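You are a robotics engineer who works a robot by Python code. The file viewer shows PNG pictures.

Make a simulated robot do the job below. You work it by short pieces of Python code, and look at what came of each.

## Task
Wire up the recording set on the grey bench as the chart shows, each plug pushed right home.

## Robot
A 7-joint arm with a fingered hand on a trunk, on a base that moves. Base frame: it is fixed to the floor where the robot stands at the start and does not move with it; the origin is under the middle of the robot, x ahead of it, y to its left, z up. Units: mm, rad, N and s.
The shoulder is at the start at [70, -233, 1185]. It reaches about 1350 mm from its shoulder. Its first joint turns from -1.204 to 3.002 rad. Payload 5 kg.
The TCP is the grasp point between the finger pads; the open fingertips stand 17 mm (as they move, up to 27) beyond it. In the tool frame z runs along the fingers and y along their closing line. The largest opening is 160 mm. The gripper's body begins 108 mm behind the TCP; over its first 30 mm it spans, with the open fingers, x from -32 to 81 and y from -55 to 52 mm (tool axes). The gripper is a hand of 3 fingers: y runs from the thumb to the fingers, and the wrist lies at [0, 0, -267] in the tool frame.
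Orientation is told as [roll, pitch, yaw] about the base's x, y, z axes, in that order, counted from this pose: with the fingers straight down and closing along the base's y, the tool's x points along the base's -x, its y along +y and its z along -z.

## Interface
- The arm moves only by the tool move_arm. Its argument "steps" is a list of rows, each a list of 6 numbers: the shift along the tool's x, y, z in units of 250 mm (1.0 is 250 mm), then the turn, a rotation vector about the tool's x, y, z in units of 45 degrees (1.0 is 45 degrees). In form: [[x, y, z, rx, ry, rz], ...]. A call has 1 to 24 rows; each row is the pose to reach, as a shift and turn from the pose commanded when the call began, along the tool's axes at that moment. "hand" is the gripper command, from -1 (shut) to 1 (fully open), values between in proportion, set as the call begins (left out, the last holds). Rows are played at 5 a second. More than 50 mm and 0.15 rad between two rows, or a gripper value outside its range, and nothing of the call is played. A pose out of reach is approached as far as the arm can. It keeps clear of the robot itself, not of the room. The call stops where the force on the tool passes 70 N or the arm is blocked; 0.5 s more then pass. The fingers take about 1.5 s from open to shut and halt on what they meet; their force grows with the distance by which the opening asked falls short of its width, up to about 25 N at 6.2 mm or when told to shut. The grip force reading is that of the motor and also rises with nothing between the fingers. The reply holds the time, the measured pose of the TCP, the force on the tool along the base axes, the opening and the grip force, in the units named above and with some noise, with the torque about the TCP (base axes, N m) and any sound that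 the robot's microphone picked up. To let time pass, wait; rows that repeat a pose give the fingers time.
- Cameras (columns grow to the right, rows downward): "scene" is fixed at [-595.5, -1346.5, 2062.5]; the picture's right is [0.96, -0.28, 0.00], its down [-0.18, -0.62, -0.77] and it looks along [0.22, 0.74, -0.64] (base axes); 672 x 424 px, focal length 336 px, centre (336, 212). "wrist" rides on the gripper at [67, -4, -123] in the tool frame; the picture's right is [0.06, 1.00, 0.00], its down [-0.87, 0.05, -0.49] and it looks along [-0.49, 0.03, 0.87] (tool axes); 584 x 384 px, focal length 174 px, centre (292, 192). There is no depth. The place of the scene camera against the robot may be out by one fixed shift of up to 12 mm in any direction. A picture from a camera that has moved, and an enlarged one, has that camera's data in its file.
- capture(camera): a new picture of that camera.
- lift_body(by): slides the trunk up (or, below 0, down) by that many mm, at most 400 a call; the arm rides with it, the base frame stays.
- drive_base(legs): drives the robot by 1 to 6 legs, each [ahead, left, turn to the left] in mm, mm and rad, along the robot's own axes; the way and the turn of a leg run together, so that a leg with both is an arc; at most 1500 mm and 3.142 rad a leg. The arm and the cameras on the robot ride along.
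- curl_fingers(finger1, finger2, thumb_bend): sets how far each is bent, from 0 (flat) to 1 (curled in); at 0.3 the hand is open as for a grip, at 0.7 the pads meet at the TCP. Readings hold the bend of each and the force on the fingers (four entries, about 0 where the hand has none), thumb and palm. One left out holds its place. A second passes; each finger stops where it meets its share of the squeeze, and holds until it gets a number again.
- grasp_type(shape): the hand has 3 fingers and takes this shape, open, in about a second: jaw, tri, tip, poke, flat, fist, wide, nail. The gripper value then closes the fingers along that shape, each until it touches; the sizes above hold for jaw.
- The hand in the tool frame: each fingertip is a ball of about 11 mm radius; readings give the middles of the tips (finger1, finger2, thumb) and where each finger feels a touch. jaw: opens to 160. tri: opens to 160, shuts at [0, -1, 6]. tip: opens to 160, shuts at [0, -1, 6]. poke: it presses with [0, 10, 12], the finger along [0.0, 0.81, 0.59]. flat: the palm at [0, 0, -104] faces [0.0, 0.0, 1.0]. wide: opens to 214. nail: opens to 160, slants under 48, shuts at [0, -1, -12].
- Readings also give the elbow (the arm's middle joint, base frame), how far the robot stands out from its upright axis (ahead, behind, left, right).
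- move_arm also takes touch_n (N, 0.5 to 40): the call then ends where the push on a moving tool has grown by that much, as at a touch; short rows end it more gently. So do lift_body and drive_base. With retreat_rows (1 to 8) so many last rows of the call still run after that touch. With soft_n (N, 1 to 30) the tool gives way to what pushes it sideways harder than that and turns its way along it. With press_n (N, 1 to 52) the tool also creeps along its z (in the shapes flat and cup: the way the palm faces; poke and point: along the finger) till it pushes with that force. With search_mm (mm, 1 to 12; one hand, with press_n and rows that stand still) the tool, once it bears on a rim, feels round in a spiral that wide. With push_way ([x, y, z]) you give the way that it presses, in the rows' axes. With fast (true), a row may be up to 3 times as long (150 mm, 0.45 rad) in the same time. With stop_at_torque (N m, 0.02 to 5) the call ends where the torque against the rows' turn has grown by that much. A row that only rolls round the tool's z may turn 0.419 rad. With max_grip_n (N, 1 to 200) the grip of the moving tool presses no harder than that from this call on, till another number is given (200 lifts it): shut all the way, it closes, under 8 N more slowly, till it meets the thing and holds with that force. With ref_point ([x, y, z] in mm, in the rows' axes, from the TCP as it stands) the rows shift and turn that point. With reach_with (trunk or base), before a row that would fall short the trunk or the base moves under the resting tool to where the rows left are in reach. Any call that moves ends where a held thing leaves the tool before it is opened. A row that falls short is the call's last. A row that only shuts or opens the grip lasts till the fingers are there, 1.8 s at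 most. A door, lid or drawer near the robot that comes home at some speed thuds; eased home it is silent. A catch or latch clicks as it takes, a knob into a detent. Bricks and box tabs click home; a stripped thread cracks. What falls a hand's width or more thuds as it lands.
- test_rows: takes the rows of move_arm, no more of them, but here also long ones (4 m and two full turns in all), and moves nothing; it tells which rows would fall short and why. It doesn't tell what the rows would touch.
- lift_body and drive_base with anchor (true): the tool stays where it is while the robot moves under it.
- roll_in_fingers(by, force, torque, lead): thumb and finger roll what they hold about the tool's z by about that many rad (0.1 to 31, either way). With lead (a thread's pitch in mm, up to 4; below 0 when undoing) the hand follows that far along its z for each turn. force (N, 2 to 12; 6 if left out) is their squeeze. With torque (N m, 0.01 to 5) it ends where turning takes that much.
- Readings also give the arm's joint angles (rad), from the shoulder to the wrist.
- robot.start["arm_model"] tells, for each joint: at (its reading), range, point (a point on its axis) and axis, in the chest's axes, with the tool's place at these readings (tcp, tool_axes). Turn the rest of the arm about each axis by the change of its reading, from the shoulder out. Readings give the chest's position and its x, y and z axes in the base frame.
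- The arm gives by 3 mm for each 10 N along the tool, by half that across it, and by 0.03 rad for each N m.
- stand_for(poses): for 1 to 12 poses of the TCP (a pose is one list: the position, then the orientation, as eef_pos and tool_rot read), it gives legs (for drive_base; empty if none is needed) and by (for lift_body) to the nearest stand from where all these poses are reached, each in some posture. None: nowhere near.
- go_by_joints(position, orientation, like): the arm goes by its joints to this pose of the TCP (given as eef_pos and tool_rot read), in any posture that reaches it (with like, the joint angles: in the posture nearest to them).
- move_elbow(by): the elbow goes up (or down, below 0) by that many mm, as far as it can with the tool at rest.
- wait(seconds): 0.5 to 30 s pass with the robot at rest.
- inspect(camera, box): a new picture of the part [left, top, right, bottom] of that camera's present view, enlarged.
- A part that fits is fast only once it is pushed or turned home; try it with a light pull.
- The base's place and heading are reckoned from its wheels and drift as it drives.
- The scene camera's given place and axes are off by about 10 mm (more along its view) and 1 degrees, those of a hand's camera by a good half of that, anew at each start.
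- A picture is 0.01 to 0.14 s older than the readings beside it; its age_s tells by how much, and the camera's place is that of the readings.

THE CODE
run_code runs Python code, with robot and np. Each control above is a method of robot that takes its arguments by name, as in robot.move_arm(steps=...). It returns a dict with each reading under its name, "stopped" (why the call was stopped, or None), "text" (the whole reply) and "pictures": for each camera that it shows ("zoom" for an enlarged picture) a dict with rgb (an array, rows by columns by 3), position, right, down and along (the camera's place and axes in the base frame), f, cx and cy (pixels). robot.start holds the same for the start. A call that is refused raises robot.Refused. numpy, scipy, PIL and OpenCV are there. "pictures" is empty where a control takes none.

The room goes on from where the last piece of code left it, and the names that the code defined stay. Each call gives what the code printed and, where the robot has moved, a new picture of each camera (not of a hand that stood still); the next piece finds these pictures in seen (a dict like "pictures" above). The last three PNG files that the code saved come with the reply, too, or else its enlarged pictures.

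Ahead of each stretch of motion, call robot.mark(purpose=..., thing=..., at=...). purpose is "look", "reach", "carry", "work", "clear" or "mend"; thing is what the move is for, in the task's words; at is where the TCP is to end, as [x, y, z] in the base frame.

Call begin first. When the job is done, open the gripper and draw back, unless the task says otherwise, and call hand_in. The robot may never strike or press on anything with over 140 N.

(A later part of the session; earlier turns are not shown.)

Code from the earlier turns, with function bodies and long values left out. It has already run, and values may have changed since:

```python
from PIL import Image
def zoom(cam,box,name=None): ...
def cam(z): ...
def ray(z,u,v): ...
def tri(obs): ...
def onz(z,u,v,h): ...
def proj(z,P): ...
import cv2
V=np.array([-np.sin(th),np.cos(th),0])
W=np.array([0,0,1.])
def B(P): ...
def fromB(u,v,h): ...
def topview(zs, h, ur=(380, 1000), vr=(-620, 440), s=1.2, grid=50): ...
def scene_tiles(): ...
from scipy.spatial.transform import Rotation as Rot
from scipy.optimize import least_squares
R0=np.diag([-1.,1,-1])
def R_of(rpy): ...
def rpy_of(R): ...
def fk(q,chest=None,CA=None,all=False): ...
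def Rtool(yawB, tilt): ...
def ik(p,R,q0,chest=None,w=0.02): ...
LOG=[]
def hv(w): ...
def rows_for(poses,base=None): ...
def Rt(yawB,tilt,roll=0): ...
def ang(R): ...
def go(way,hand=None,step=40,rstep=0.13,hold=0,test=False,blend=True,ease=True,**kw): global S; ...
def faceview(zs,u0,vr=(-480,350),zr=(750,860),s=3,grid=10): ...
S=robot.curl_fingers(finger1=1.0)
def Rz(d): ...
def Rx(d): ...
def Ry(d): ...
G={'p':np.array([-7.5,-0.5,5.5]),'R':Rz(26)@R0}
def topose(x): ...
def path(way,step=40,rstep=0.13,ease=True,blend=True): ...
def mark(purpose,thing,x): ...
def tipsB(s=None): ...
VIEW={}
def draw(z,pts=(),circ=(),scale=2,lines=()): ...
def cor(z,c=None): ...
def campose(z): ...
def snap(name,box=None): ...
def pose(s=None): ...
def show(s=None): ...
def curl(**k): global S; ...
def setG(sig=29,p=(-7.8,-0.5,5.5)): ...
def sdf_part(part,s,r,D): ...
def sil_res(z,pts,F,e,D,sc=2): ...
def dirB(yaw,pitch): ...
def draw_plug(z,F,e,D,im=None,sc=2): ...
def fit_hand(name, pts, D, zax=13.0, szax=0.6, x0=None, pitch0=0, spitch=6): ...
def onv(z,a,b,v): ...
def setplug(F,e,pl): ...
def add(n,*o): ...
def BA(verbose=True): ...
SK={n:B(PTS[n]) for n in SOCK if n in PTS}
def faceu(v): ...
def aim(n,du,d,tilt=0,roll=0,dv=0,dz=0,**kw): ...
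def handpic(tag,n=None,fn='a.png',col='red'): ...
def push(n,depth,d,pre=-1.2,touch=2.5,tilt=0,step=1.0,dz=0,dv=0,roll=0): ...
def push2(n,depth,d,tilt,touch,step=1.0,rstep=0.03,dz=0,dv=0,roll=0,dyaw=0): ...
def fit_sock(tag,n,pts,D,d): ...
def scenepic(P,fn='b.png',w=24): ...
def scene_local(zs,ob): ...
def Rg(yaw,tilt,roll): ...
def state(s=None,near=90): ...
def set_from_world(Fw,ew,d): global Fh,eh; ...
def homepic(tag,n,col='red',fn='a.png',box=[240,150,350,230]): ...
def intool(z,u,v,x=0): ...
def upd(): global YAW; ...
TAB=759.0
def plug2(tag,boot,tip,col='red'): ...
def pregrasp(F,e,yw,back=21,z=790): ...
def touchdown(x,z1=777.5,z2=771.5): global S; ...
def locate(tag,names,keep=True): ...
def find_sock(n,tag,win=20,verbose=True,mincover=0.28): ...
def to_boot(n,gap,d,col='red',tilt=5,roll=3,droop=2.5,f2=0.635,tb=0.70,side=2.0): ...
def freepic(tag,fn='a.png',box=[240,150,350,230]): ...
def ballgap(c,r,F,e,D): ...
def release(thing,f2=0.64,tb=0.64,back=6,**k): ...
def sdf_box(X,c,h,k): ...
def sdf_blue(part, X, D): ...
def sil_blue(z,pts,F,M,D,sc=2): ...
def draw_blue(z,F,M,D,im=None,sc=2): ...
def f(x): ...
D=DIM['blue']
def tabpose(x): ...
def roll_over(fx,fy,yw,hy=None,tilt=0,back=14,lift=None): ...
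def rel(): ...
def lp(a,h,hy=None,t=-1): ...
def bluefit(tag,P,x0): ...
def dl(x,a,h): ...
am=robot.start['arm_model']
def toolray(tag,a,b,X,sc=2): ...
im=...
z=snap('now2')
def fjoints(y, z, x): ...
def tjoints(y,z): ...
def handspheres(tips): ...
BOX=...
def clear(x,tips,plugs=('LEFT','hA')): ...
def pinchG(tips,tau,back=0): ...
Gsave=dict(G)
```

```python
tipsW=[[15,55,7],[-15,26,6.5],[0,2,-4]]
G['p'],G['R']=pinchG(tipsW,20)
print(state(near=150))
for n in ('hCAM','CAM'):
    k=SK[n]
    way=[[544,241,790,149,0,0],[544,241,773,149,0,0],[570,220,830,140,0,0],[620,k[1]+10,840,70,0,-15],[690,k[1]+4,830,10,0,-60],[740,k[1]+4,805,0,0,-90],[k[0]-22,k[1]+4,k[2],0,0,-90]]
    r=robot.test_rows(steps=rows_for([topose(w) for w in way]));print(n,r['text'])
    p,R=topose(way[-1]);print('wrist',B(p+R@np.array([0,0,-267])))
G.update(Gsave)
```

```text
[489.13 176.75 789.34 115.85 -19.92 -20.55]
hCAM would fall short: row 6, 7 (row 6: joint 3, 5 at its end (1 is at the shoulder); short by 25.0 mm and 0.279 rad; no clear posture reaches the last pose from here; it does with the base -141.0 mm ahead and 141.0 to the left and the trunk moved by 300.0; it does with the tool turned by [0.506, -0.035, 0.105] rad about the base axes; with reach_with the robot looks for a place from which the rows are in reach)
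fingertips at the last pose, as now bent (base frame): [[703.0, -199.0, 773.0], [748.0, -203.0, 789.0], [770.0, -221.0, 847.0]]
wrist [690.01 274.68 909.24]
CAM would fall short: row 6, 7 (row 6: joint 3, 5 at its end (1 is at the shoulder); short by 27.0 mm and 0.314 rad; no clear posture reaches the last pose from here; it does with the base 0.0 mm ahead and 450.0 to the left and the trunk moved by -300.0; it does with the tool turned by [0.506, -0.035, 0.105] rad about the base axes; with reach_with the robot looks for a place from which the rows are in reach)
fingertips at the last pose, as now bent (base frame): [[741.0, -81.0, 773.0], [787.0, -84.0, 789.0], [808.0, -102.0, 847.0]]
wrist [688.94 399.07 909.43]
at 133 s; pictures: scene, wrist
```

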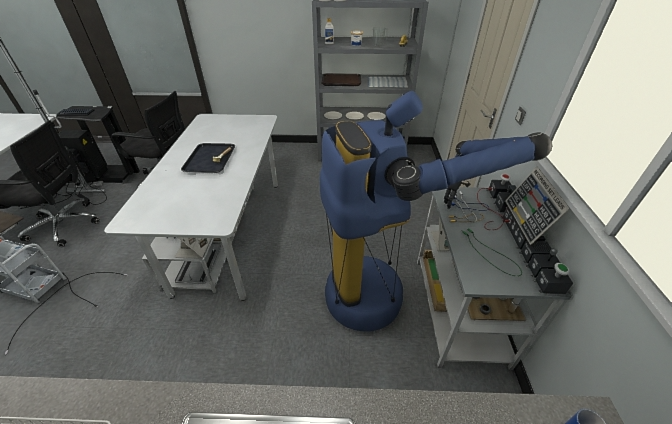

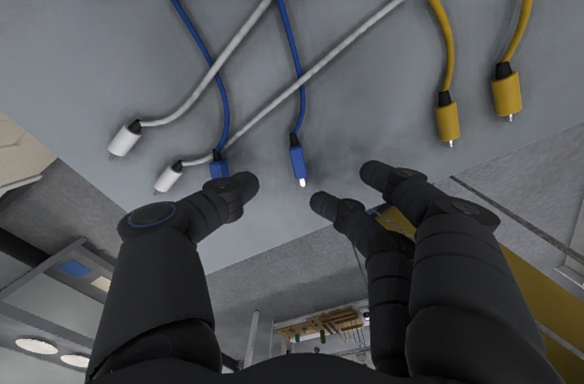

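```python
print(S['chest position'],S['chest axes'],S['trunk travel left (down, up)'],S['stands out'],S['robot x, y, heading'])
AX=np.array(am['axis']);AX/=np.linalg.norm(AX,axis=1)[:,None];PT=np.array(am['point']);Q0=np.array(am['at']);RNG=np.array(am['range'])
def rod(a,t):
    K=np.array([[0,-a[2],a[1]],[a[2],0,-a[0]],[-a[1],a[0],0]]);return np.eye(3)+np.sin(t)*K+(1-np.cos(t))*K@K
def fk(q,jac=False):
    R=np.eye(3);t=np.zeros(3);ax=[];pt=[]
    for i in range(7):
        ax.append(R@AX[i]);pt.append(R@PT[i]+t)
        Ri=rod(AX[i],q[i]-Q0[i]);t=R@(PT[i]-Ri@PT[i])+t;R=R@Ri
    p=R@np.array(am['tcp'])+t;M=R@np.array(am['tool_axes']).T
    if jac:return p,M,np.array(ax),np.array(pt)
    return p,M
CH=np.array(S['chest position']);CA=np.array(S['chest axes']).T
p,M=fk(S['joint angles']);print(CH+CA@p,S['eef_pos'],np.abs(CA@M-pose()[1]).max())
def ik_margin(p,R,base=(0,0,0),dz=0,q0=None,ns=1):
    # base: shift (du,dv) in the bench frame and turn in degrees
    Rb=Rz(base[2]);o=fromB(base[0],base[1],0)+Rb@CH+[0,0,dz];A=Rb@CA
    pl=A.T@(p-o);Rl=A.T@R;mid=RNG.mean(1);hw=(RNG[:,1]-RNG[:,0])/2
    def f(q):
        a,b=fk(q);m=hw-np.abs(q-mid)
        return np.r_[(a-pl)/1.0,Rot.from_matrix(b@Rl.T).as_rotvec()*300,np.exp(-m/0.15)*0.3]
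    s=least_squares(f,np.array(S['joint angles']) if q0 is None else q0,max_nfev=60)
    q=s.x;m=hw-np.abs(q-mid);_,_,ax,pt=fk(q,True)
    return m.min(),int(m.argmin())+1,np.linalg.norm(s.fun[:6]),q,B(o+A@pt[3])
G['p'],G['R']=pinchG(tipsW,20)
PS={'pick1':topose([544,241,773,149,0,0]),'pick2':topose([525,172,773,160,0,0]),'hCAM':topose([773,43,801,0,0,-90]),'CAM':topose([772,168,801,0,0,-90])}
G.update(Gsave)
import time;t0=time.time()
for base,dz in [((0,0,0),0),((0,0,0),300),((0,0,0),-200),((0,300,0),0),((0,300,0),200),((0,500,0),0),((0,500,0),-200),((0,500,0),200),((0,700,0),0),((0,700,-30),0),((0,500,-30),0),((0,500,30),0),((0,900,-30),0)]:
    o=[]
    for k,(p,R) in PS.items():
        m,j,er,q,el=ik_margin(p,R,base,dz);o.append(f'{k} {m:.2f} j{j} e{er:.1f}')
    print(base,dz,o,q.round(2),el.round())
print(time.time()-t0)
```

```text
[5.4, -4.6, 1184.5] [[1.0, 0.0, -0.0044], [0.0, 1.0, 0.0024], [0.0044, -0.0024, 1.0]] [-577.0, 363.0] [681.0, 280.0, 280.0, 448.0] [0.0, -1.7, -0.001]
[531.92  15.75 793.37] [535.7, 15.7, 791.8] 0.00435334228705431
(0, 0, 0) 0 ['pick1 0.43 j3 e0.0', 'pick2 0.39 j3 e0.0', 'hCAM -0.17 j3 e0.0', 'CAM -0.25 j5 e0.1'] [ 1.77 -0.49 -2.8   1.18 -1.72  0.48  0.56] [ 515.  214. 1247.]
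(0, 0, 0) 300 ['pick1 0.40 j5 e0.0', 'pick2 0.37 j5 e0.0', 'hCAM -0.24 j5 e0.1', 'CAM -0.38 j3 e16.6'] [ 1.   -0.49 -2.95  0.2  -1.76  0.14  0.29] [ 429.  180. 1188.]
(0, 0, 0) -200 ['pick1 0.44 j3 e0.0', 'pick2 0.41 j3 e0.0', 'hCAM -0.15 j3 e0.0', 'CAM -0.23 j5 e0.1'] [ 2.12 -0.52 -2.78  1.36 -1.69  0.64  0.41] [ 454.  209. 1208.]
(0, 300, 0) 0 ['pick1 0.32 j5 e0.0', 'pick2 0.25 j5 e0.0', 'hCAM -0.19 j3 e0.0', 'CAM -0.16 j3 e0.0'] [ 1.89 -0.03 -2.73  1.8  -1.61  0.12  0.95] [ 646.  300. 1328.]
(0, 300, 0) 200 ['pick1 0.35 j5 e0.0', 'pick2 0.30 j5 e0.0', 'hCAM -0.16 j5 e0.0', 'CAM -0.16 j5 e0.0'] [ 1.53 -0.03 -2.73  1.48 -1.63 -0.02  0.96] [ 661.  303. 1328.]
(0, 500, 0) 0 ['pick1 0.14 j5 e0.0', 'pick2 0.05 j5 e0.0', 'hCAM -0.25 j3 e0.1', 'CAM -0.21 j3 e0.0'] [ 1.9   0.33 -2.78  1.97 -1.67 -0.2   0.99] [ 685.  302. 1325.]
(0, 500, 0) -200 ['pick1 0.02 j5 e0.0', 'pick2 -0.08 j5 e0.0', 'hCAM -0.30 j3 e0.1', 'CAM -0.23 j3 e0.0'] [ 2.28  0.34 -2.8   2.13 -1.68 -0.07  0.79] [ 602.  269. 1305.]
(0, 500, 0) 200 ['pick1 0.27 j5 e0.0', 'pick2 0.22 j5 e0.0', 'hCAM -0.17 j5 e0.0', 'CAM -0.17 j5 e0.0'] [ 1.54  0.31 -2.73  1.65 -1.64 -0.32  1.01] [ 700.  322. 1332.]
(0, 700, 0) 0 ['pick1 -0.62 j3 e29.7', 'pick2 -0.28 j5 e0.1', 'hCAM -0.27 j5 e0.1', 'CAM -0.27 j5 e0.1'] [ 1.95  0.74 -2.83  1.96 -1.73 -0.58  0.84] [ 640.  272. 1308.]
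(0, 700, -30) 0 ['pick1 0.16 j5 e0.0', 'pick2 0.11 j5 e0.0', 'hCAM -0.05 j5 e0.0', 'CAM -0.09 j5 e0.0'] [ 1.86  0.1  -2.65  1.69 -1.56 -0.47  0.59] [ 548.  309. 1313.]
(0, 500, -30) 0 ['pick1 0.27 j3 e0.0', 'pick2 0.22 j3 e0.0', 'hCAM -0.10 j3 e0.0', 'CAM -0.10 j3 e0.0'] [ 1.89 -0.27 -2.66  1.65 -1.55 -0.14  0.71] [ 564.  312. 1320.]
(0, 500, 30) 0 ['pick1 0.20 j4 e0.0', 'pick2 -0.76 j3 e174.5', 'hCAM -0.62 j3 e25.4', 'CAM -0.44 j3 e0.8'] [ 2.08  1.09 -3.    2.16 -1.89 -0.38  1.17] [ 757.  252. 1280.]
(0, 900, -30) 0 ['pick1 0.05 j5 e0.0', 'pick2 -0.00 j7 e0.0', 'hCAM 0.23 j5 e0.0', 'CAM 0.00 j5 e0.0'] [ 1.82  0.5  -2.52  1.57 -1.46 -0.82  0.2 ] [ 454.  309. 1277.]
6.75399923324585
at 133 s; pictures: none, as the robot has not moved
```

```python
def tipsfor(beta,side=1):
    dz=30*np.sin(np.radians(beta));dy=np.sqrt(900-225-dz*dz);yt=np.interp(dz,[1,5,10.5,15.5,20],[-13,-3.5,2,8,13])
    return [[15,55,7],[-15,yt+dy,6.5],[0,yt,6.5-dz]]
for beta in (20,30):
  for tau in (20,35,50):
    G['p'],G['R']=pinchG(tipsfor(beta),tau)
    PS={'hCAM':topose([773,43,801,0,0,-90]),'CAM':topose([772,168,801,0,0,-90])}
    pc=clear([544,241,773,149,0,0],tipsfor(beta))['table']
    for base,dz in [((0,0,0),0),((0,250,-20),0),((0,450,-40),0),((0,650,-40),0)]:
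        o=[]
        for k,(p,R) in PS.items():
            m,j,er,q,el=ik_margin(p,R,base,dz,q0=np.array([1.8,-0.2,-2.5,1.6,-1.4,0,0.7]));o.append(f'{k} {m:.2f} j{j} e{er:.1f}')
        print(beta,tau,base,dz,o,q.round(2),'pick table',pc)
G.update(Gsave)
```

```text
20 20 (0, 0, 0) 0 ['hCAM -0.17 j3 e0.0', 'CAM -0.26 j5 e0.1'] [ 1.76 -0.5  -2.8   1.17 -1.72  0.48  0.55] pick table (-8.6, 'f10')
20 20 (0, 250, -20) 0 ['hCAM -0.12 j3 e0.0', 'CAM -0.13 j5 e0.0'] [ 1.87 -0.49 -2.68  1.49 -1.6   0.21  0.71] pick table (-8.6, 'f10')
20 20 (0, 450, -40) 0 ['hCAM -0.06 j5 e0.0', 'CAM -0.10 j2 e0.0'] [ 1.87 -0.5  -2.6   1.49 -1.57 -0.1   0.61] pick table (-8.6, 'f10')
20 20 (0, 650, -40) 0 ['hCAM -0.03 j5 e0.0', 'CAM -0.06 j5 e0.0'] [ 1.85 -0.18 -2.62  1.58 -1.52 -0.38  0.54] pick table (-8.6, 'f10')
20 35 (0, 0, 0) 0 ['hCAM -0.13 j3 e0.0', 'CAM -0.15 j5 e0.0'] [ 1.85 -0.46 -2.7   1.42 -1.62  0.25  0.68] pick table (-18.4, 'f10')
20 35 (0, 250, -20) 0 ['hCAM -0.10 j3 e0.0', 'CAM -0.08 j5 e0.0'] [ 1.92 -0.46 -2.63  1.69 -1.55 -0.04  0.78] pick table (-18.4, 'f10')
20 35 (0, 450, -40) 0 ['hCAM -0.03 j3 e0.0', 'CAM -0.05 j5 e0.0'] [ 1.91 -0.44 -2.57  1.68 -1.52 -0.36  0.63] pick table (-18.4, 'f10')
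20 35 (0, 650, -40) 0 ['hCAM 0.06 j5 e0.0', 'CAM -0.02 j5 e0.0'] [ 1.87 -0.07 -2.58  1.74 -1.48 -0.68  0.49] pick table (-18.4, 'f10')
20 50 (0, 0, 0) 0 ['hCAM -0.11 j3 e0.0', 'CAM -0.09 j5 e0.0'] [ 1.9  -0.43 -2.65  1.63 -1.56  0.01  0.75] pick table (-26.8, 'f10')
20 50 (0, 250, -20) 0 ['hCAM -0.11 j3 e0.0', 'CAM -0.06 j5 e0.0'] [ 1.94 -0.42 -2.62  1.86 -1.53 -0.31  0.81] pick table (-26.8, 'f10')
20 50 (0, 450, -40) 0 ['hCAM 0.01 j3 e0.0', 'CAM -0.01 j5 e0.0'] [ 1.92 -0.36 -2.56  1.84 -1.47 -0.66  0.6 ] pick table (-26.8, 'f10')
20 50 (0, 650, -40) 0 ['hCAM 0.55 j3 e0.0', 'CAM 0.07 j5 e0.0'] [ 1.84  0.14 -2.48  1.86 -1.4  -1.04  0.22] pick table (-26.8, 'f10')
30 20 (0, 0, 0) 0 ['hCAM -0.08 j3 e0.0', 'CAM -0.13 j5 e0.0'] [ 1.86 -0.4  -2.68  1.3  -1.59  0.47  0.59] pick table (-9.0, 'f10')
30 20 (0, 250, -20) 0 ['hCAM -0.03 j3 e0.0', 'CAM -0.03 j5 e0.0'] [ 1.94 -0.38 -2.58  1.56 -1.5   0.2   0.65] pick table (-9.0, 'f10')
30 20 (0, 450, -40) 0 ['hCAM 0.03 j5 e0.0', 'CAM 0.00 j5 e0.0'] [ 1.93 -0.4  -2.51  1.54 -1.46 -0.08  0.48] pick table (-9.0, 'f10')
30 20 (0, 650, -40) 0 ['hCAM 0.07 j5 e0.0', 'CAM 0.04 j5 e0.0'] [ 1.9  -0.07 -2.52  1.6  -1.43 -0.35  0.34] pick table (-9.0, 'f10')
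30 35 (0, 0, 0) 0 ['hCAM -0.04 j3 e0.0', 'CAM -0.05 j5 e0.0'] [ 1.92 -0.36 -2.61  1.5  -1.51  0.24  0.64] pick table (-18.4, 'f10')
30 35 (0, 250, -20) 0 ['hCAM -0.01 j3 e0.0', 'CAM 0.02 j5 e0.0'] [ 1.98 -0.34 -2.54  1.73 -1.45 -0.05  0.65] pick table (-18.4, 'f10')
30 35 (0, 450, -40) 0 ['hCAM 0.08 j5 e0.0', 'CAM 0.06 j5 e0.0'] [ 1.96 -0.32 -2.47  1.71 -1.41 -0.34  0.43] pick table (-18.4, 'f10')
30 35 (0, 650, -40) 0 ['hCAM 0.19 j5 e0.0', 'CAM 0.10 j5 e0.0'] [ 1.9   0.07 -2.46  1.75 -1.36 -0.64  0.19] pick table (-18.4, 'f10')
30 50 (0, 0, 0) 0 ['hCAM -0.02 j3 e0.0', 'CAM 0.00 j3 e0.0'] [ 1.96 -0.31 -2.56  1.68 -1.46 -0.    0.64] pick table (-26.4, 'f10')
30 50 (0, 250, -20) 0 ['hCAM 0.00 j3 e0.0', 'CAM 0.04 j3 e0.0'] [ 1.99 -0.28 -2.52  1.88 -1.42 -0.31  0.61] pick table (-26.4, 'f10')
30 50 (0, 450, -40) 0 ['hCAM 0.16 j5 e0.0', 'CAM 0.12 j5 e0.0'] [ 1.95 -0.2  -2.43  1.85 -1.34 -0.62  0.29] pick table (-26.4, 'f10')
30 50 (0, 650, -40) 0 ['hCAM 0.42 j3 e0.0', 'CAM 0.23 j5 e0.0'] [ 1.84  0.31 -2.3   1.87 -1.23 -0.94 -0.21] pick table (-26.4, 'f10')
at 133 s; pictures: none, as the robot has not moved
```

```python
z=snap('b3',[265,120,335,195]);Image.fromarray(draw(z,scale=2)).save('a.png')
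P={'body':[(355,20),(405,250),(455,470),(590,20),(630,245),(665,440),(500,503),(630,480)],'pin':[(533,505),(552,600),(608,490),(628,590),(597,627)]}
x2=bluefit('b2',P,[512,178,160,90])
z=cor(VIEW['b3']);Image.fromarray(draw_blue(z,*tabpose(x2),D)).save('a.png')
```

```text
b2 [503.34 179.35 162.96  90.84] rms 0.308033716725585 finger2 rel [-12.08 -56.87  27.92] thumb rel [ -8.87 -44.16  28.78]
at 133 s; pictures: b.png, a.png
```

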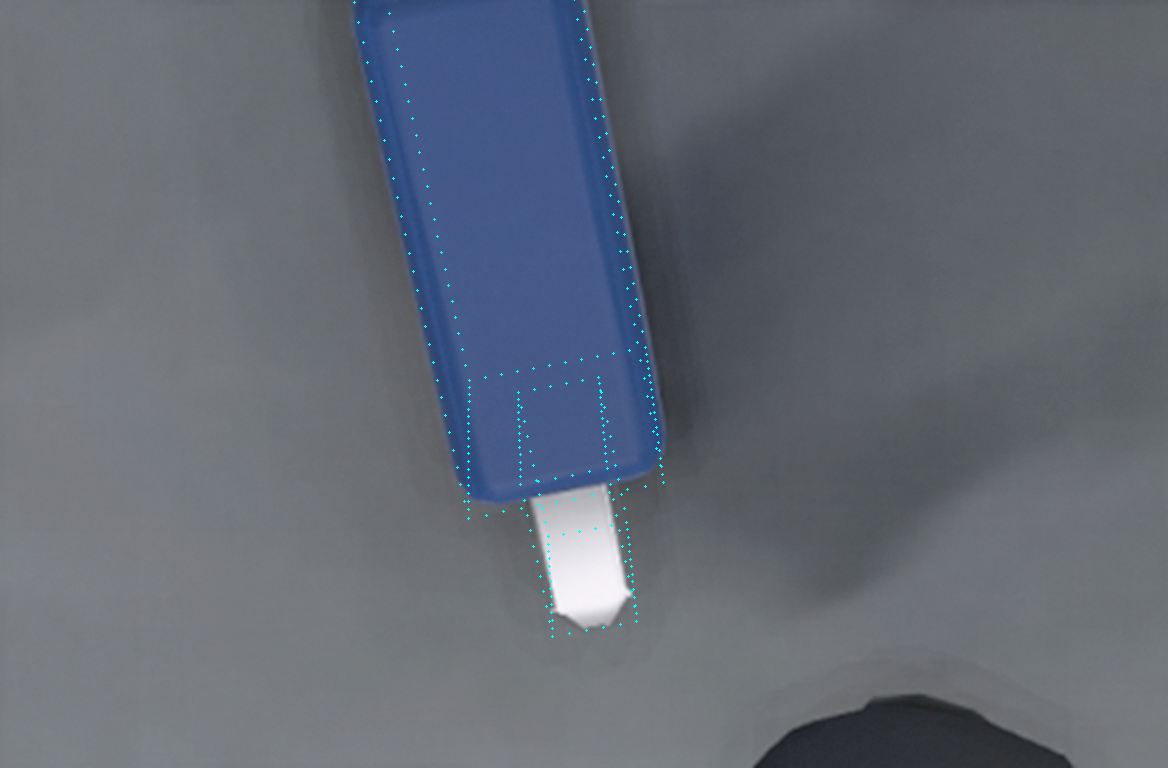

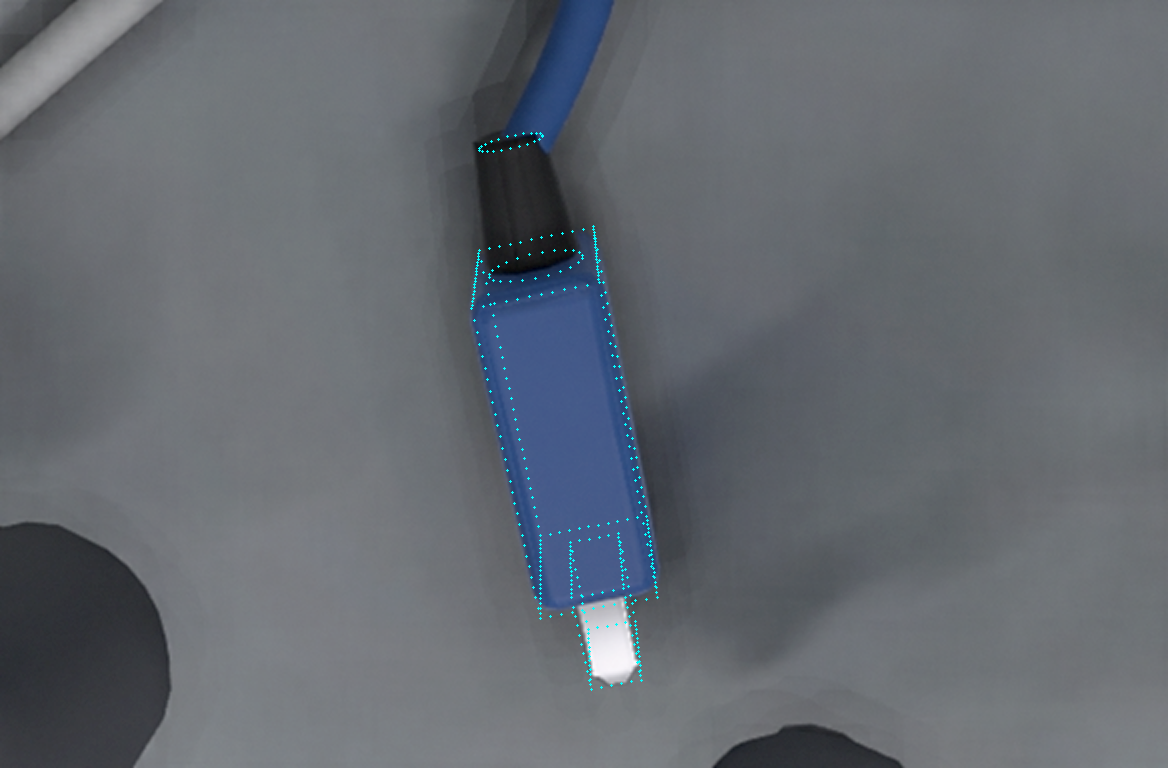

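```python
xb=x2;yw=xb[2];e=np.array([np.cos(np.radians(yw)),np.sin(np.radians(yw)),0]);l=np.array([-e[1],e[0],0])
c=np.array([xb[0],xb[1],0])-e*14
HY=yw-25.6
G['p']=np.array([0.5,-77,5.0]);x=rel()
mark('reach','blue plug (tip it onto its flat side)',lp(-2,33,HY,0))
go([dl(x,20,8),lp(-2,35,HY,0)],step=25)
curl(thumb_bend=0.39,finger1=0.75,finger2=0.75)
G['p']=np.array(S['fingertips'][2]);rel()
z=snap('t8',[170,135,290,220]);Image.fromarray(draw_blue(cor(z),*tabpose(xb),D)).save('a.png')
```

```text
finger2 rel -4.753740228276721 -79.30722650422366 786.007624118848
t 134.5 | state [518.46 175.68 795.11 137.04   0.11  -0.2 ] | F [ 0.5  -0.57 -0.4 ] T [ 0.03 -0.01 -0.03] | ff [0.1, 0.0, 0.1, 0.0, 0.1, 0.0] tips [[15.0, 61.0, 7.1], [-14.8, 23.0, 6.0], [-0.1, -54.3, 5.0]] bend [0.45, 0.64, 0.49]
t 135.8 | state [518.69 175.39 794.99 136.98   0.06  -0.14] | F [-0.28  0.85  0.1 ] T [ 0.   -0.01 -0.03] | ff [0.1, 0.0, 0.0, 0.1, 0.1, 0.0] tips [[14.3, 14.6, 3.2], [-15.3, -0.6, -1.6], [-0.1, -75.9, 4.5]] bend [0.69, 0.75, 0.41]
   > mean force: [0.05, -0.05, 0.13]
finger2 rel -1.229380324152619 0.38268857676030527 795.4874580136957
at 136 s; pictures: scene, wrist, a.png
```

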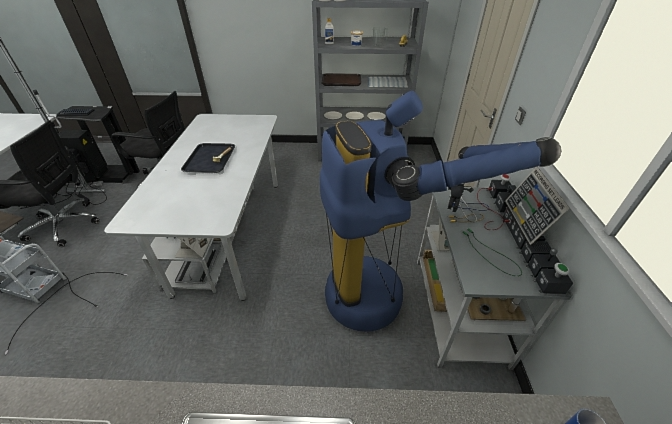

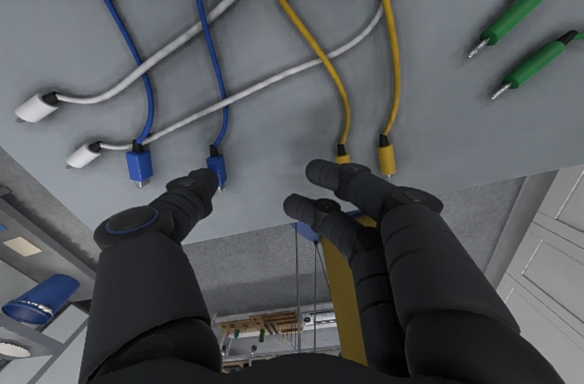

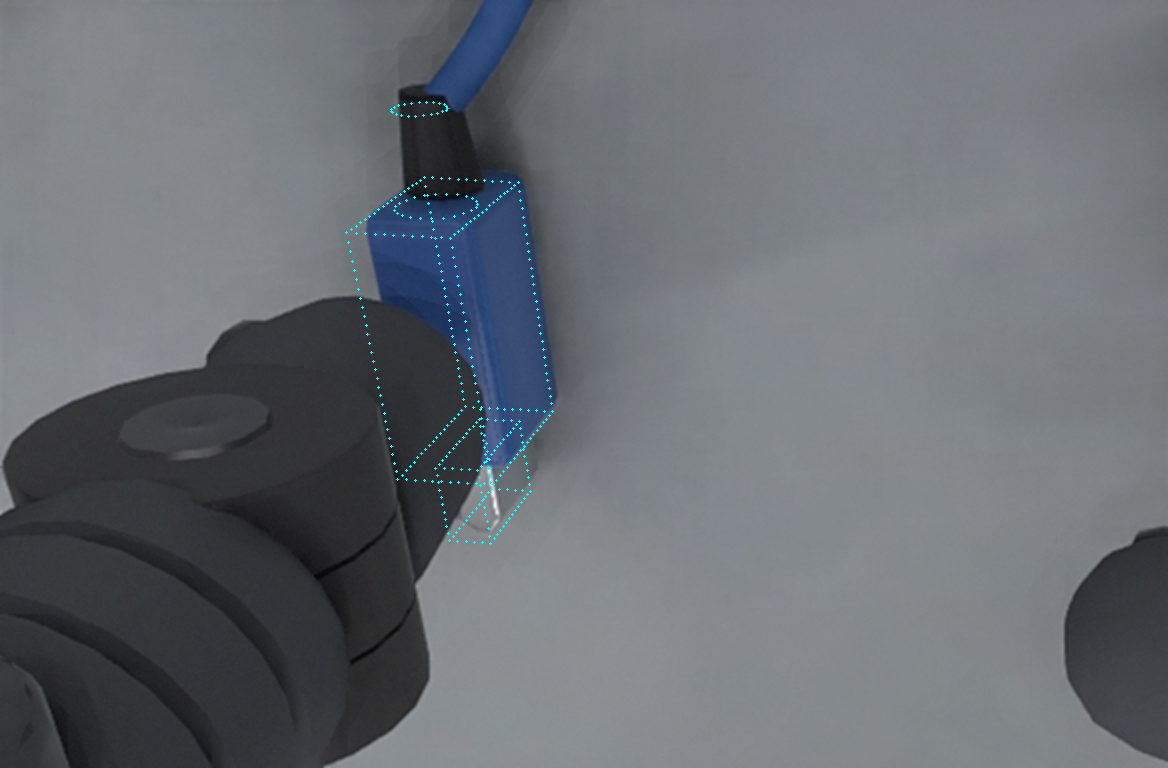

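```python
x=state(near=150)
mark('work','blue plug (tip it onto its flat side)',lp(-16,19,HY,0))
go([dl(x,-1.0,-5.8)],step=3,ease=False)
x=state(near=150)
W_=[dl(x,0,0)]*2+[dl(x,-1.1*i,0) for i in range(1,11)]+[dl(x,-11,0)]*3
S=robot.move_arm(steps=rows_for([topose(w) for w in W_]),press_n=3);LOG.append(S);show();rel()
z=snap('t9',[160,135,280,220]);Image.fromarray(draw(z)).save('a.png')
zs=scenepic([520,180,770],'b.png',w=20)
```

```text
t 136.5 | state [517.43 175.38 789.27 136.96   0.02  -0.06] | F [ 0.22  0.28 -0.4 ] T [-0.03  0.01 -0.01] | ff [0.0, 0.0, 0.0, 0.1, 0.1, 0.1] tips [[14.5, 0.8, -1.0], [-15.3, -0.6, -1.6], [-0.1, -75.9, 4.5]] bend [0.75, 0.75, 0.41]
t 140.0 | state [518.59 185.95 779.31 136.91   0.04  -0.09] | F [ 0.47  0.16 -0.6 ] T [ 0.02 -0.    0.03] | ff [0.1, 0.1, 0.0, 0.0, 0.1, 0.0] tips [[14.3, -0.2, -1.1], [-15.3, -0.6, -1.6], [0.0, -77.0, 5.2]] bend [0.75, 0.75, 0.4]
   > mean force: [0.11, 0.29, 0.06]
finger2 rel 1.3599636504300454 -10.783078439415029 779.3105977460382
at 140 s; pictures: scene, wrist, a.png, b.png
```

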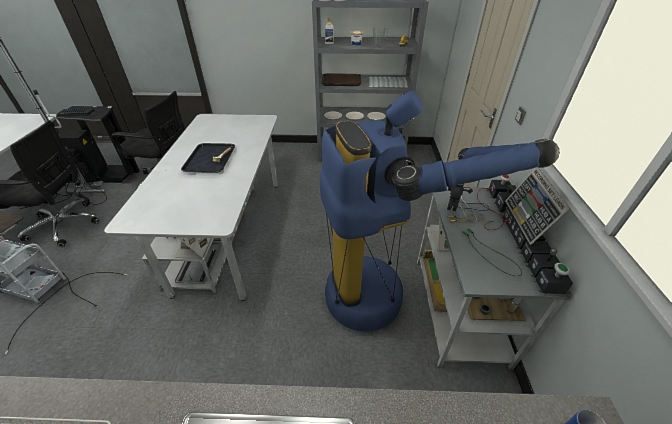

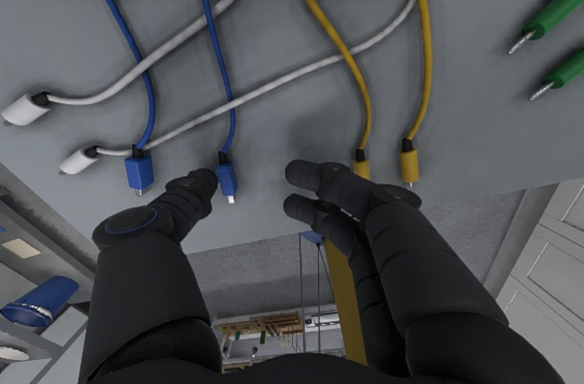

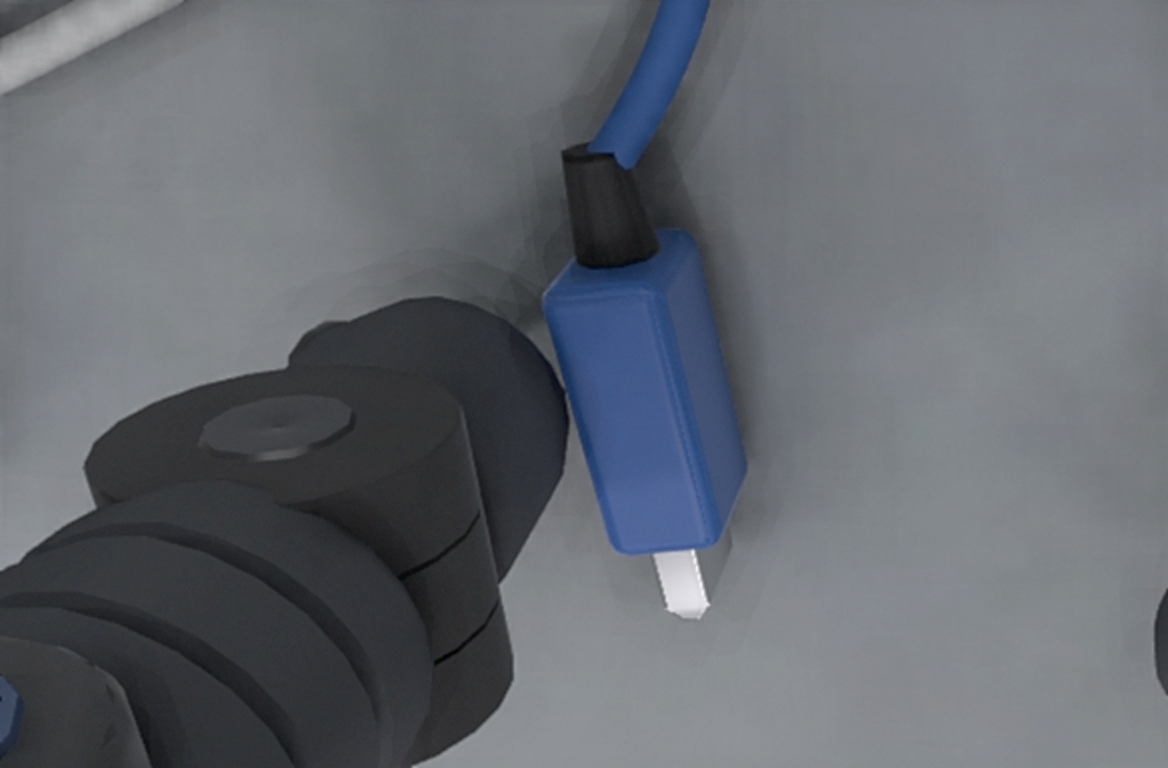

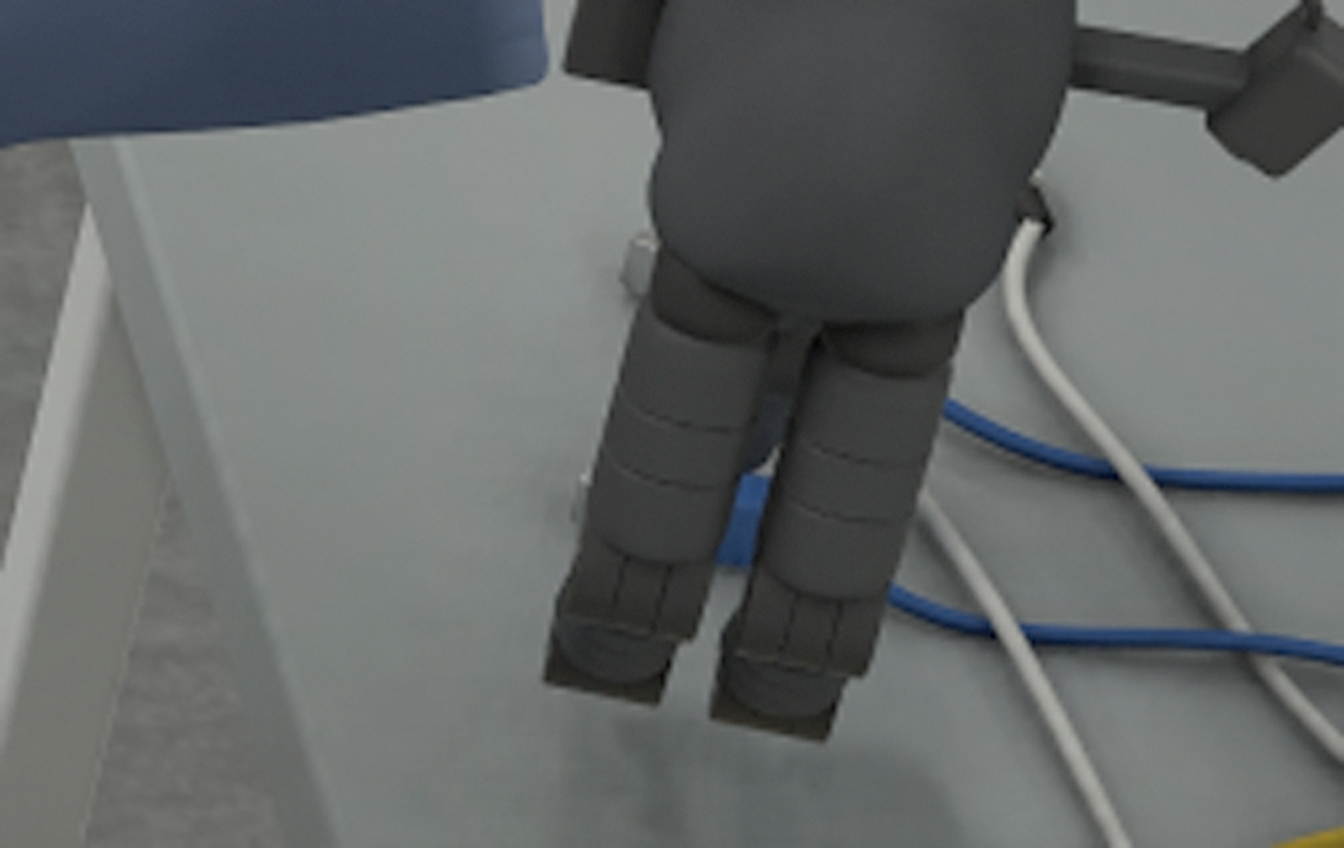

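```python
P={'body':[(172,125),(178,160),(312,68),(350,80),(368,190),(385,300),(213,93),(370,322)],'boot':[(213,30),(215,85),(291,20),(305,80)]}
bluefit('t4',P,[527,248,147,90]);im4=np.array(Image.open('b.png'));Image.fromarray(im4).save('a.png')
P={'body':[(544,300),(575,420),(611,540),(630,554),(705,547),(730,510),(747,465),(720,350),(695,238),(675,228),(572,262)],'pin':[(654,560),(667,605),(690,618),(710,602),(731,545)],'boot':[(562,158),(576,255),(657,245),(580,144)]}
xb=bluefit('t9',P,[503,176,163,90])
print(LOG[-1]['text'])
```

```text
t4 [529.92 252.66 144.21  86.14] rms 0.14393452477117516 finger2 rel [-15.69  13.81  27.37] thumb rel [-15.17   3.32  27.64]
t9 [500.34 173.21 168.71  84.04] rms 0.2047074978179821 finger2 rel [-15.41 -16.08  20.31] thumb rel [-15.62 -17.16  19.62]
t: 140.0
eef_pos: [507.9, -49.0, 784.0]
tool_rot: [-0.001, -0.001, 2.518]
wrist_force: [0.5, 0.0, -0.6]
mean force: [0.11, 0.29, 0.06]
ft_torque: [0.02, -0.01, 0.03]
width: 64.5
gripper_force: 0.0
shape: fingers
bend: [0.75, 0.75, 0.4]
finger forces: [0.1, 0.1, 0.0, 0.0, 0.1, 0.0]
fingertips: [[14.3, -0.2, -1.1], [-15.3, -0.6, -1.6], [0.0, -77.0, 5.2]]
joint angles: [1.939, 0.372, -2.114, 2.33, -1.051, -0.016, -0.656]
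elbow: [575.9, -406.4, 1363.2]
joints allow a turn about the tool's z of: [3.665, -2.269]
trunk travel left (down, up): [-577.0, 363.0]
robot x, y, heading: [0.0, -1.7, -0.001]
stands out: [663.0, 280.0, 280.0, 505.0]
chest position: [5.1, -3.5, 1185.5]
chest axes: [[1.0, 0.0, -0.0043], [0.0, 1.0, 0.0028], [0.0043, -0.0028, 1.0]]
at 140 s; pictures: a.png, b.png
```

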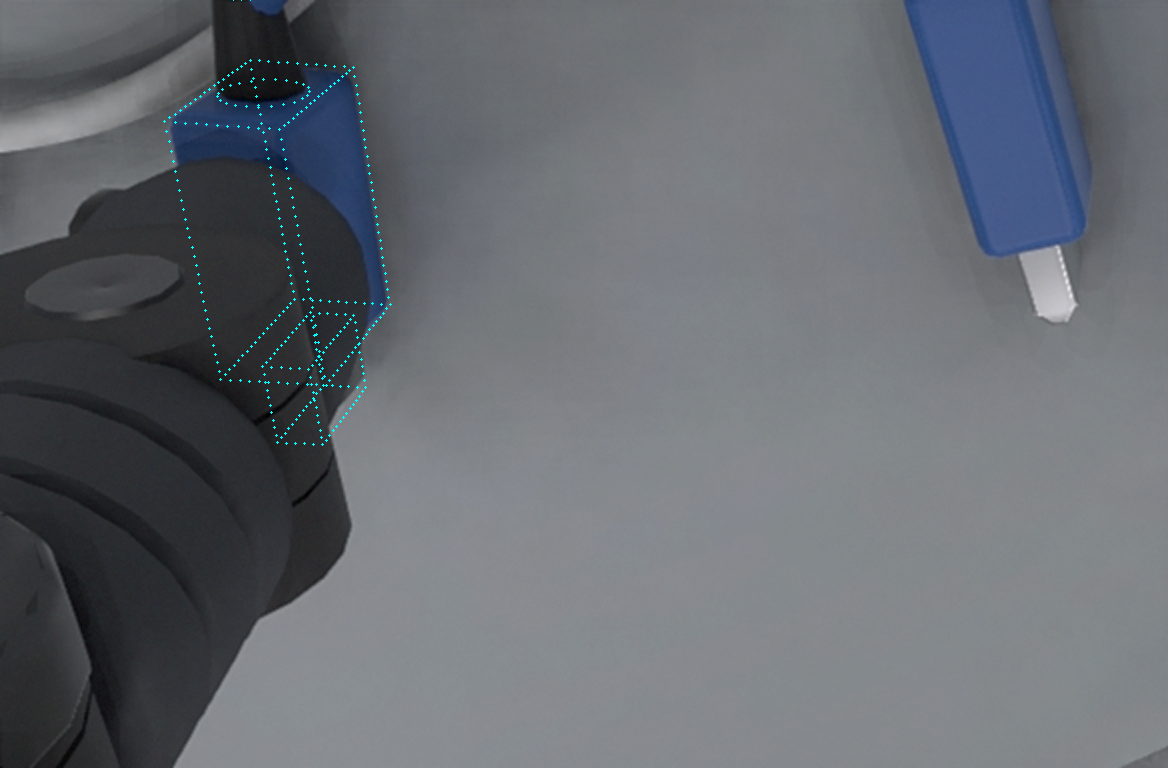

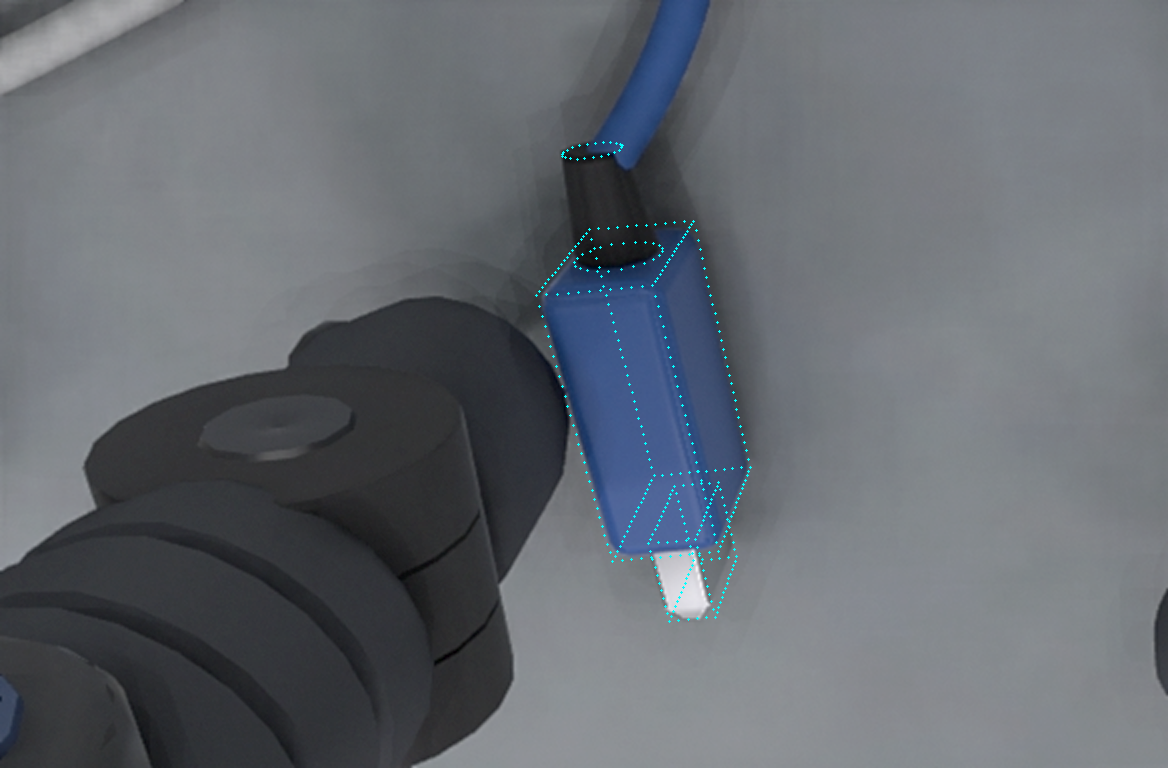

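```python
yw=xb[2];e=np.array([np.cos(np.radians(yw)),np.sin(np.radians(yw)),0]);l=np.array([-e[1],e[0],0])
c=np.array([xb[0],xb[1],0])-e*14
x=state(near=150)
G0=dict(G);setG(33,(-7.5,-0.3,5.6));mark('reach','blue plug',[*c[:2],TAB+23,yw,0,0]);G.update(G0)
go([dl(x,-4,8),dl(x,-20,15)],step=16)
curl(thumb_bend=0.65,finger2=0.65,finger1=0.79)
setG(33,(-7.5,-0.3,5.6))
go([[*c[:2],TAB+31,yw,0,0]],step=25,hold=1)
z=snap('t10',[240,140,350,220]);Image.fromarray(draw_blue(cor(z),*tabpose([*xb[:3],90]),D)).save('a.png')
```

```text
t 141.0 | state [524.12 206.29 795.21 136.99   0.06  -0.03] | F [-0.09  0.6   0.  ] T [-0.02  0.02  0.01] | ff [0.1, 0.1, 0.0, 0.1, 0.0, 0.1] tips [[14.3, -0.2, -1.1], [-15.3, -0.6, -1.6], [0.1, -76.4, 4.3]] bend [0.75, 0.75, 0.41]
t 142.2 | state [524.7  204.85 795.05 136.92  -0.    -0.09] | F [ 0.57  0.19 -0.3 ] T [0.04 0.01 0.  ] | ff [0.1, 0.0, 0.0, 0.0, 0.0, 0.1] tips [[15.1, -7.4, -7.8], [-14.5, 20.3, 5.3], [0.0, -22.4, 5.4]] bend [0.79, 0.65, 0.65]
   > mean force: [0.31, -0.09, -0.06]
t 144.1 | state [513.82 171.48 789.77 168.94   0.12   0.17] | F [-0.22 -0.92  0.1 ] T [0.   0.   0.02] | ff [0.0, 0.0, 0.0, 0.1, 0.0, 0.0] tips [[15.1, -7.4, -7.8], [-14.5, 20.3, 5.3], [0.2, -21.4, 5.3]] bend [0.79, 0.65, 0.66]
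at 144 s; pictures: scene, wrist, a.png
```

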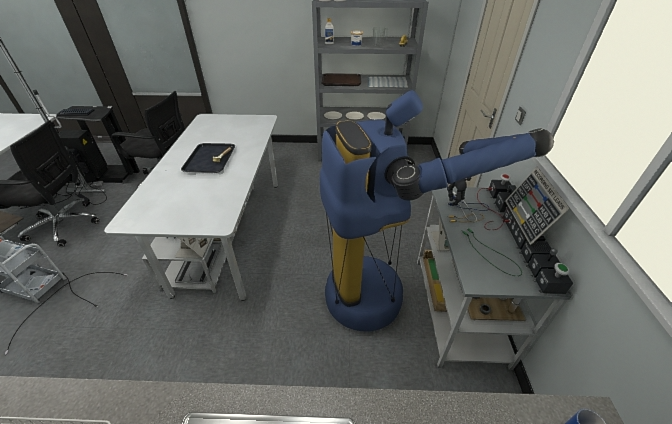

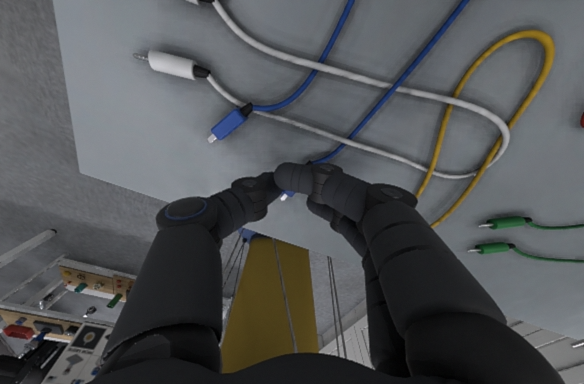

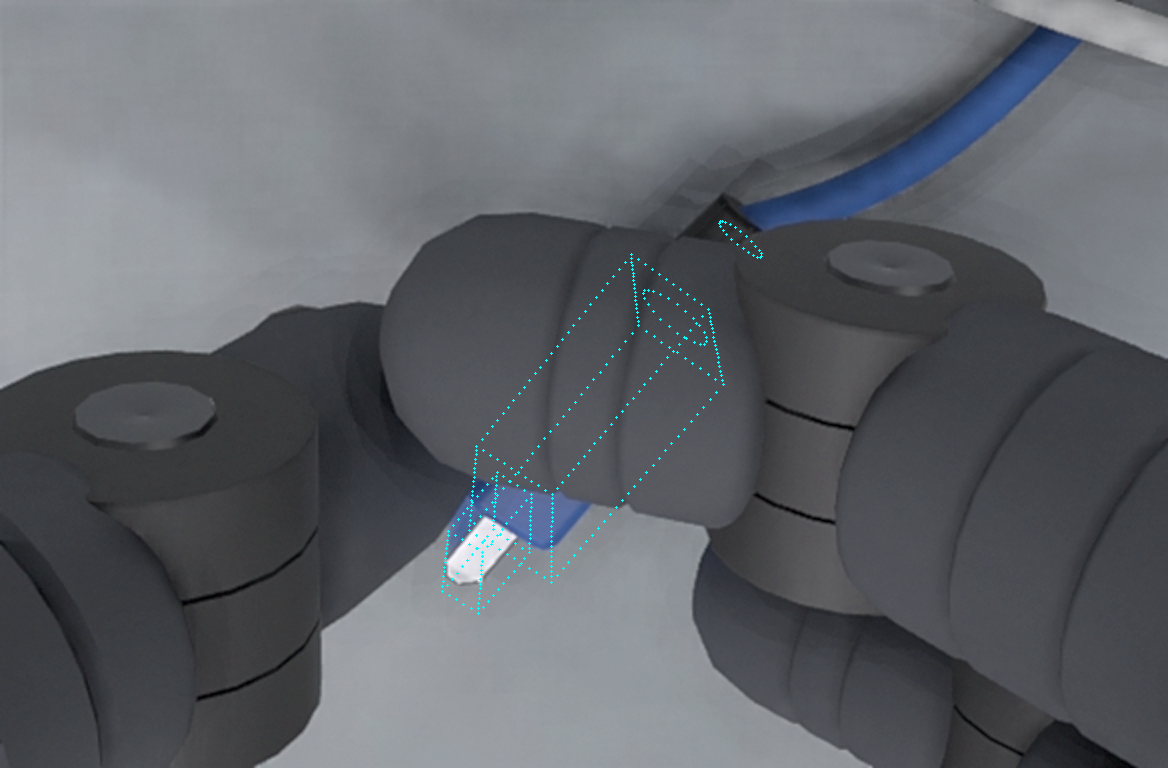

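```python
P={'body':[(588,503),(565,527),(545,547),(520,539)],'pin':[(446,565),(462,583),(480,578),(514,540),(483,519)],'boot':[(682,234),(720,196),(735,200)]}
zA=cor(VIEW['t10']);s=least_squares(lambda x:sil_blue(zA,P,*tabpose([*x,90]),D),xb[:3],jac='3-point');print(s.x,s.fun.round(2))
xb=np.r_[s.x,90]
Image.fromarray(draw_blue(zA,*tabpose(xb),D)).save('b.png')
yw=xb[2];e=np.array([np.cos(np.radians(yw)),np.sin(np.radians(yw)),0]);l=np.array([-e[1],e[0],0])
c=np.array([xb[0],xb[1],0])-e*14
go([[*c[:2],TAB+22.5,yw,0,0]],step=5,hold=1)
curl(finger2=0.705,thumb_bend=0.705)
z=snap('t11',[240,140,350,220]);Image.fromarray(draw_blue(cor(z),*tabpose(xb),D)).save('a.png');rel()
```

```text
[502.69 174.82 168.47] [-0.08 -0.24 -0.17  0.25 -0.5   0.1  -0.07  0.06 -2.24 -0.54 -0.18  0.12]
t 144.7 | state [515.23 172.26 782.47 168.84   0.12   0.19] | F [ 0.32 -0.32 -0.3 ] T [0.02 0.01 0.02] | ff [0.0, 0.1, 0.0, 0.0, 0.1, 0.1] tips [[15.1, -7.4, -7.8], [-14.5, 20.3, 5.3], [0.2, -21.4, 5.3]] bend [0.79, 0.65, 0.66]
t 145.6 | state [515.01 172.13 782.74 168.84   0.11   0.15] | F [0.51 0.69 0.7 ] T [-0.02 -0.02 -0.03] | ff [0.0, 0.2, 0.0, 0.1, 0.1, 0.0] tips [[15.3, -5.1, -7.1], [-14.3, 11.1, 6.4], [0.2, -14.7, 5.6]] bend [0.78, 0.7, 0.7]
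   > mean force: [0.26, 0.08, 0.15]
finger2 rel 1.3862337241396758 0.17507740733125302 782.7352807618252
at 146 s; pictures: scene, wrist, b.png, a.png
```

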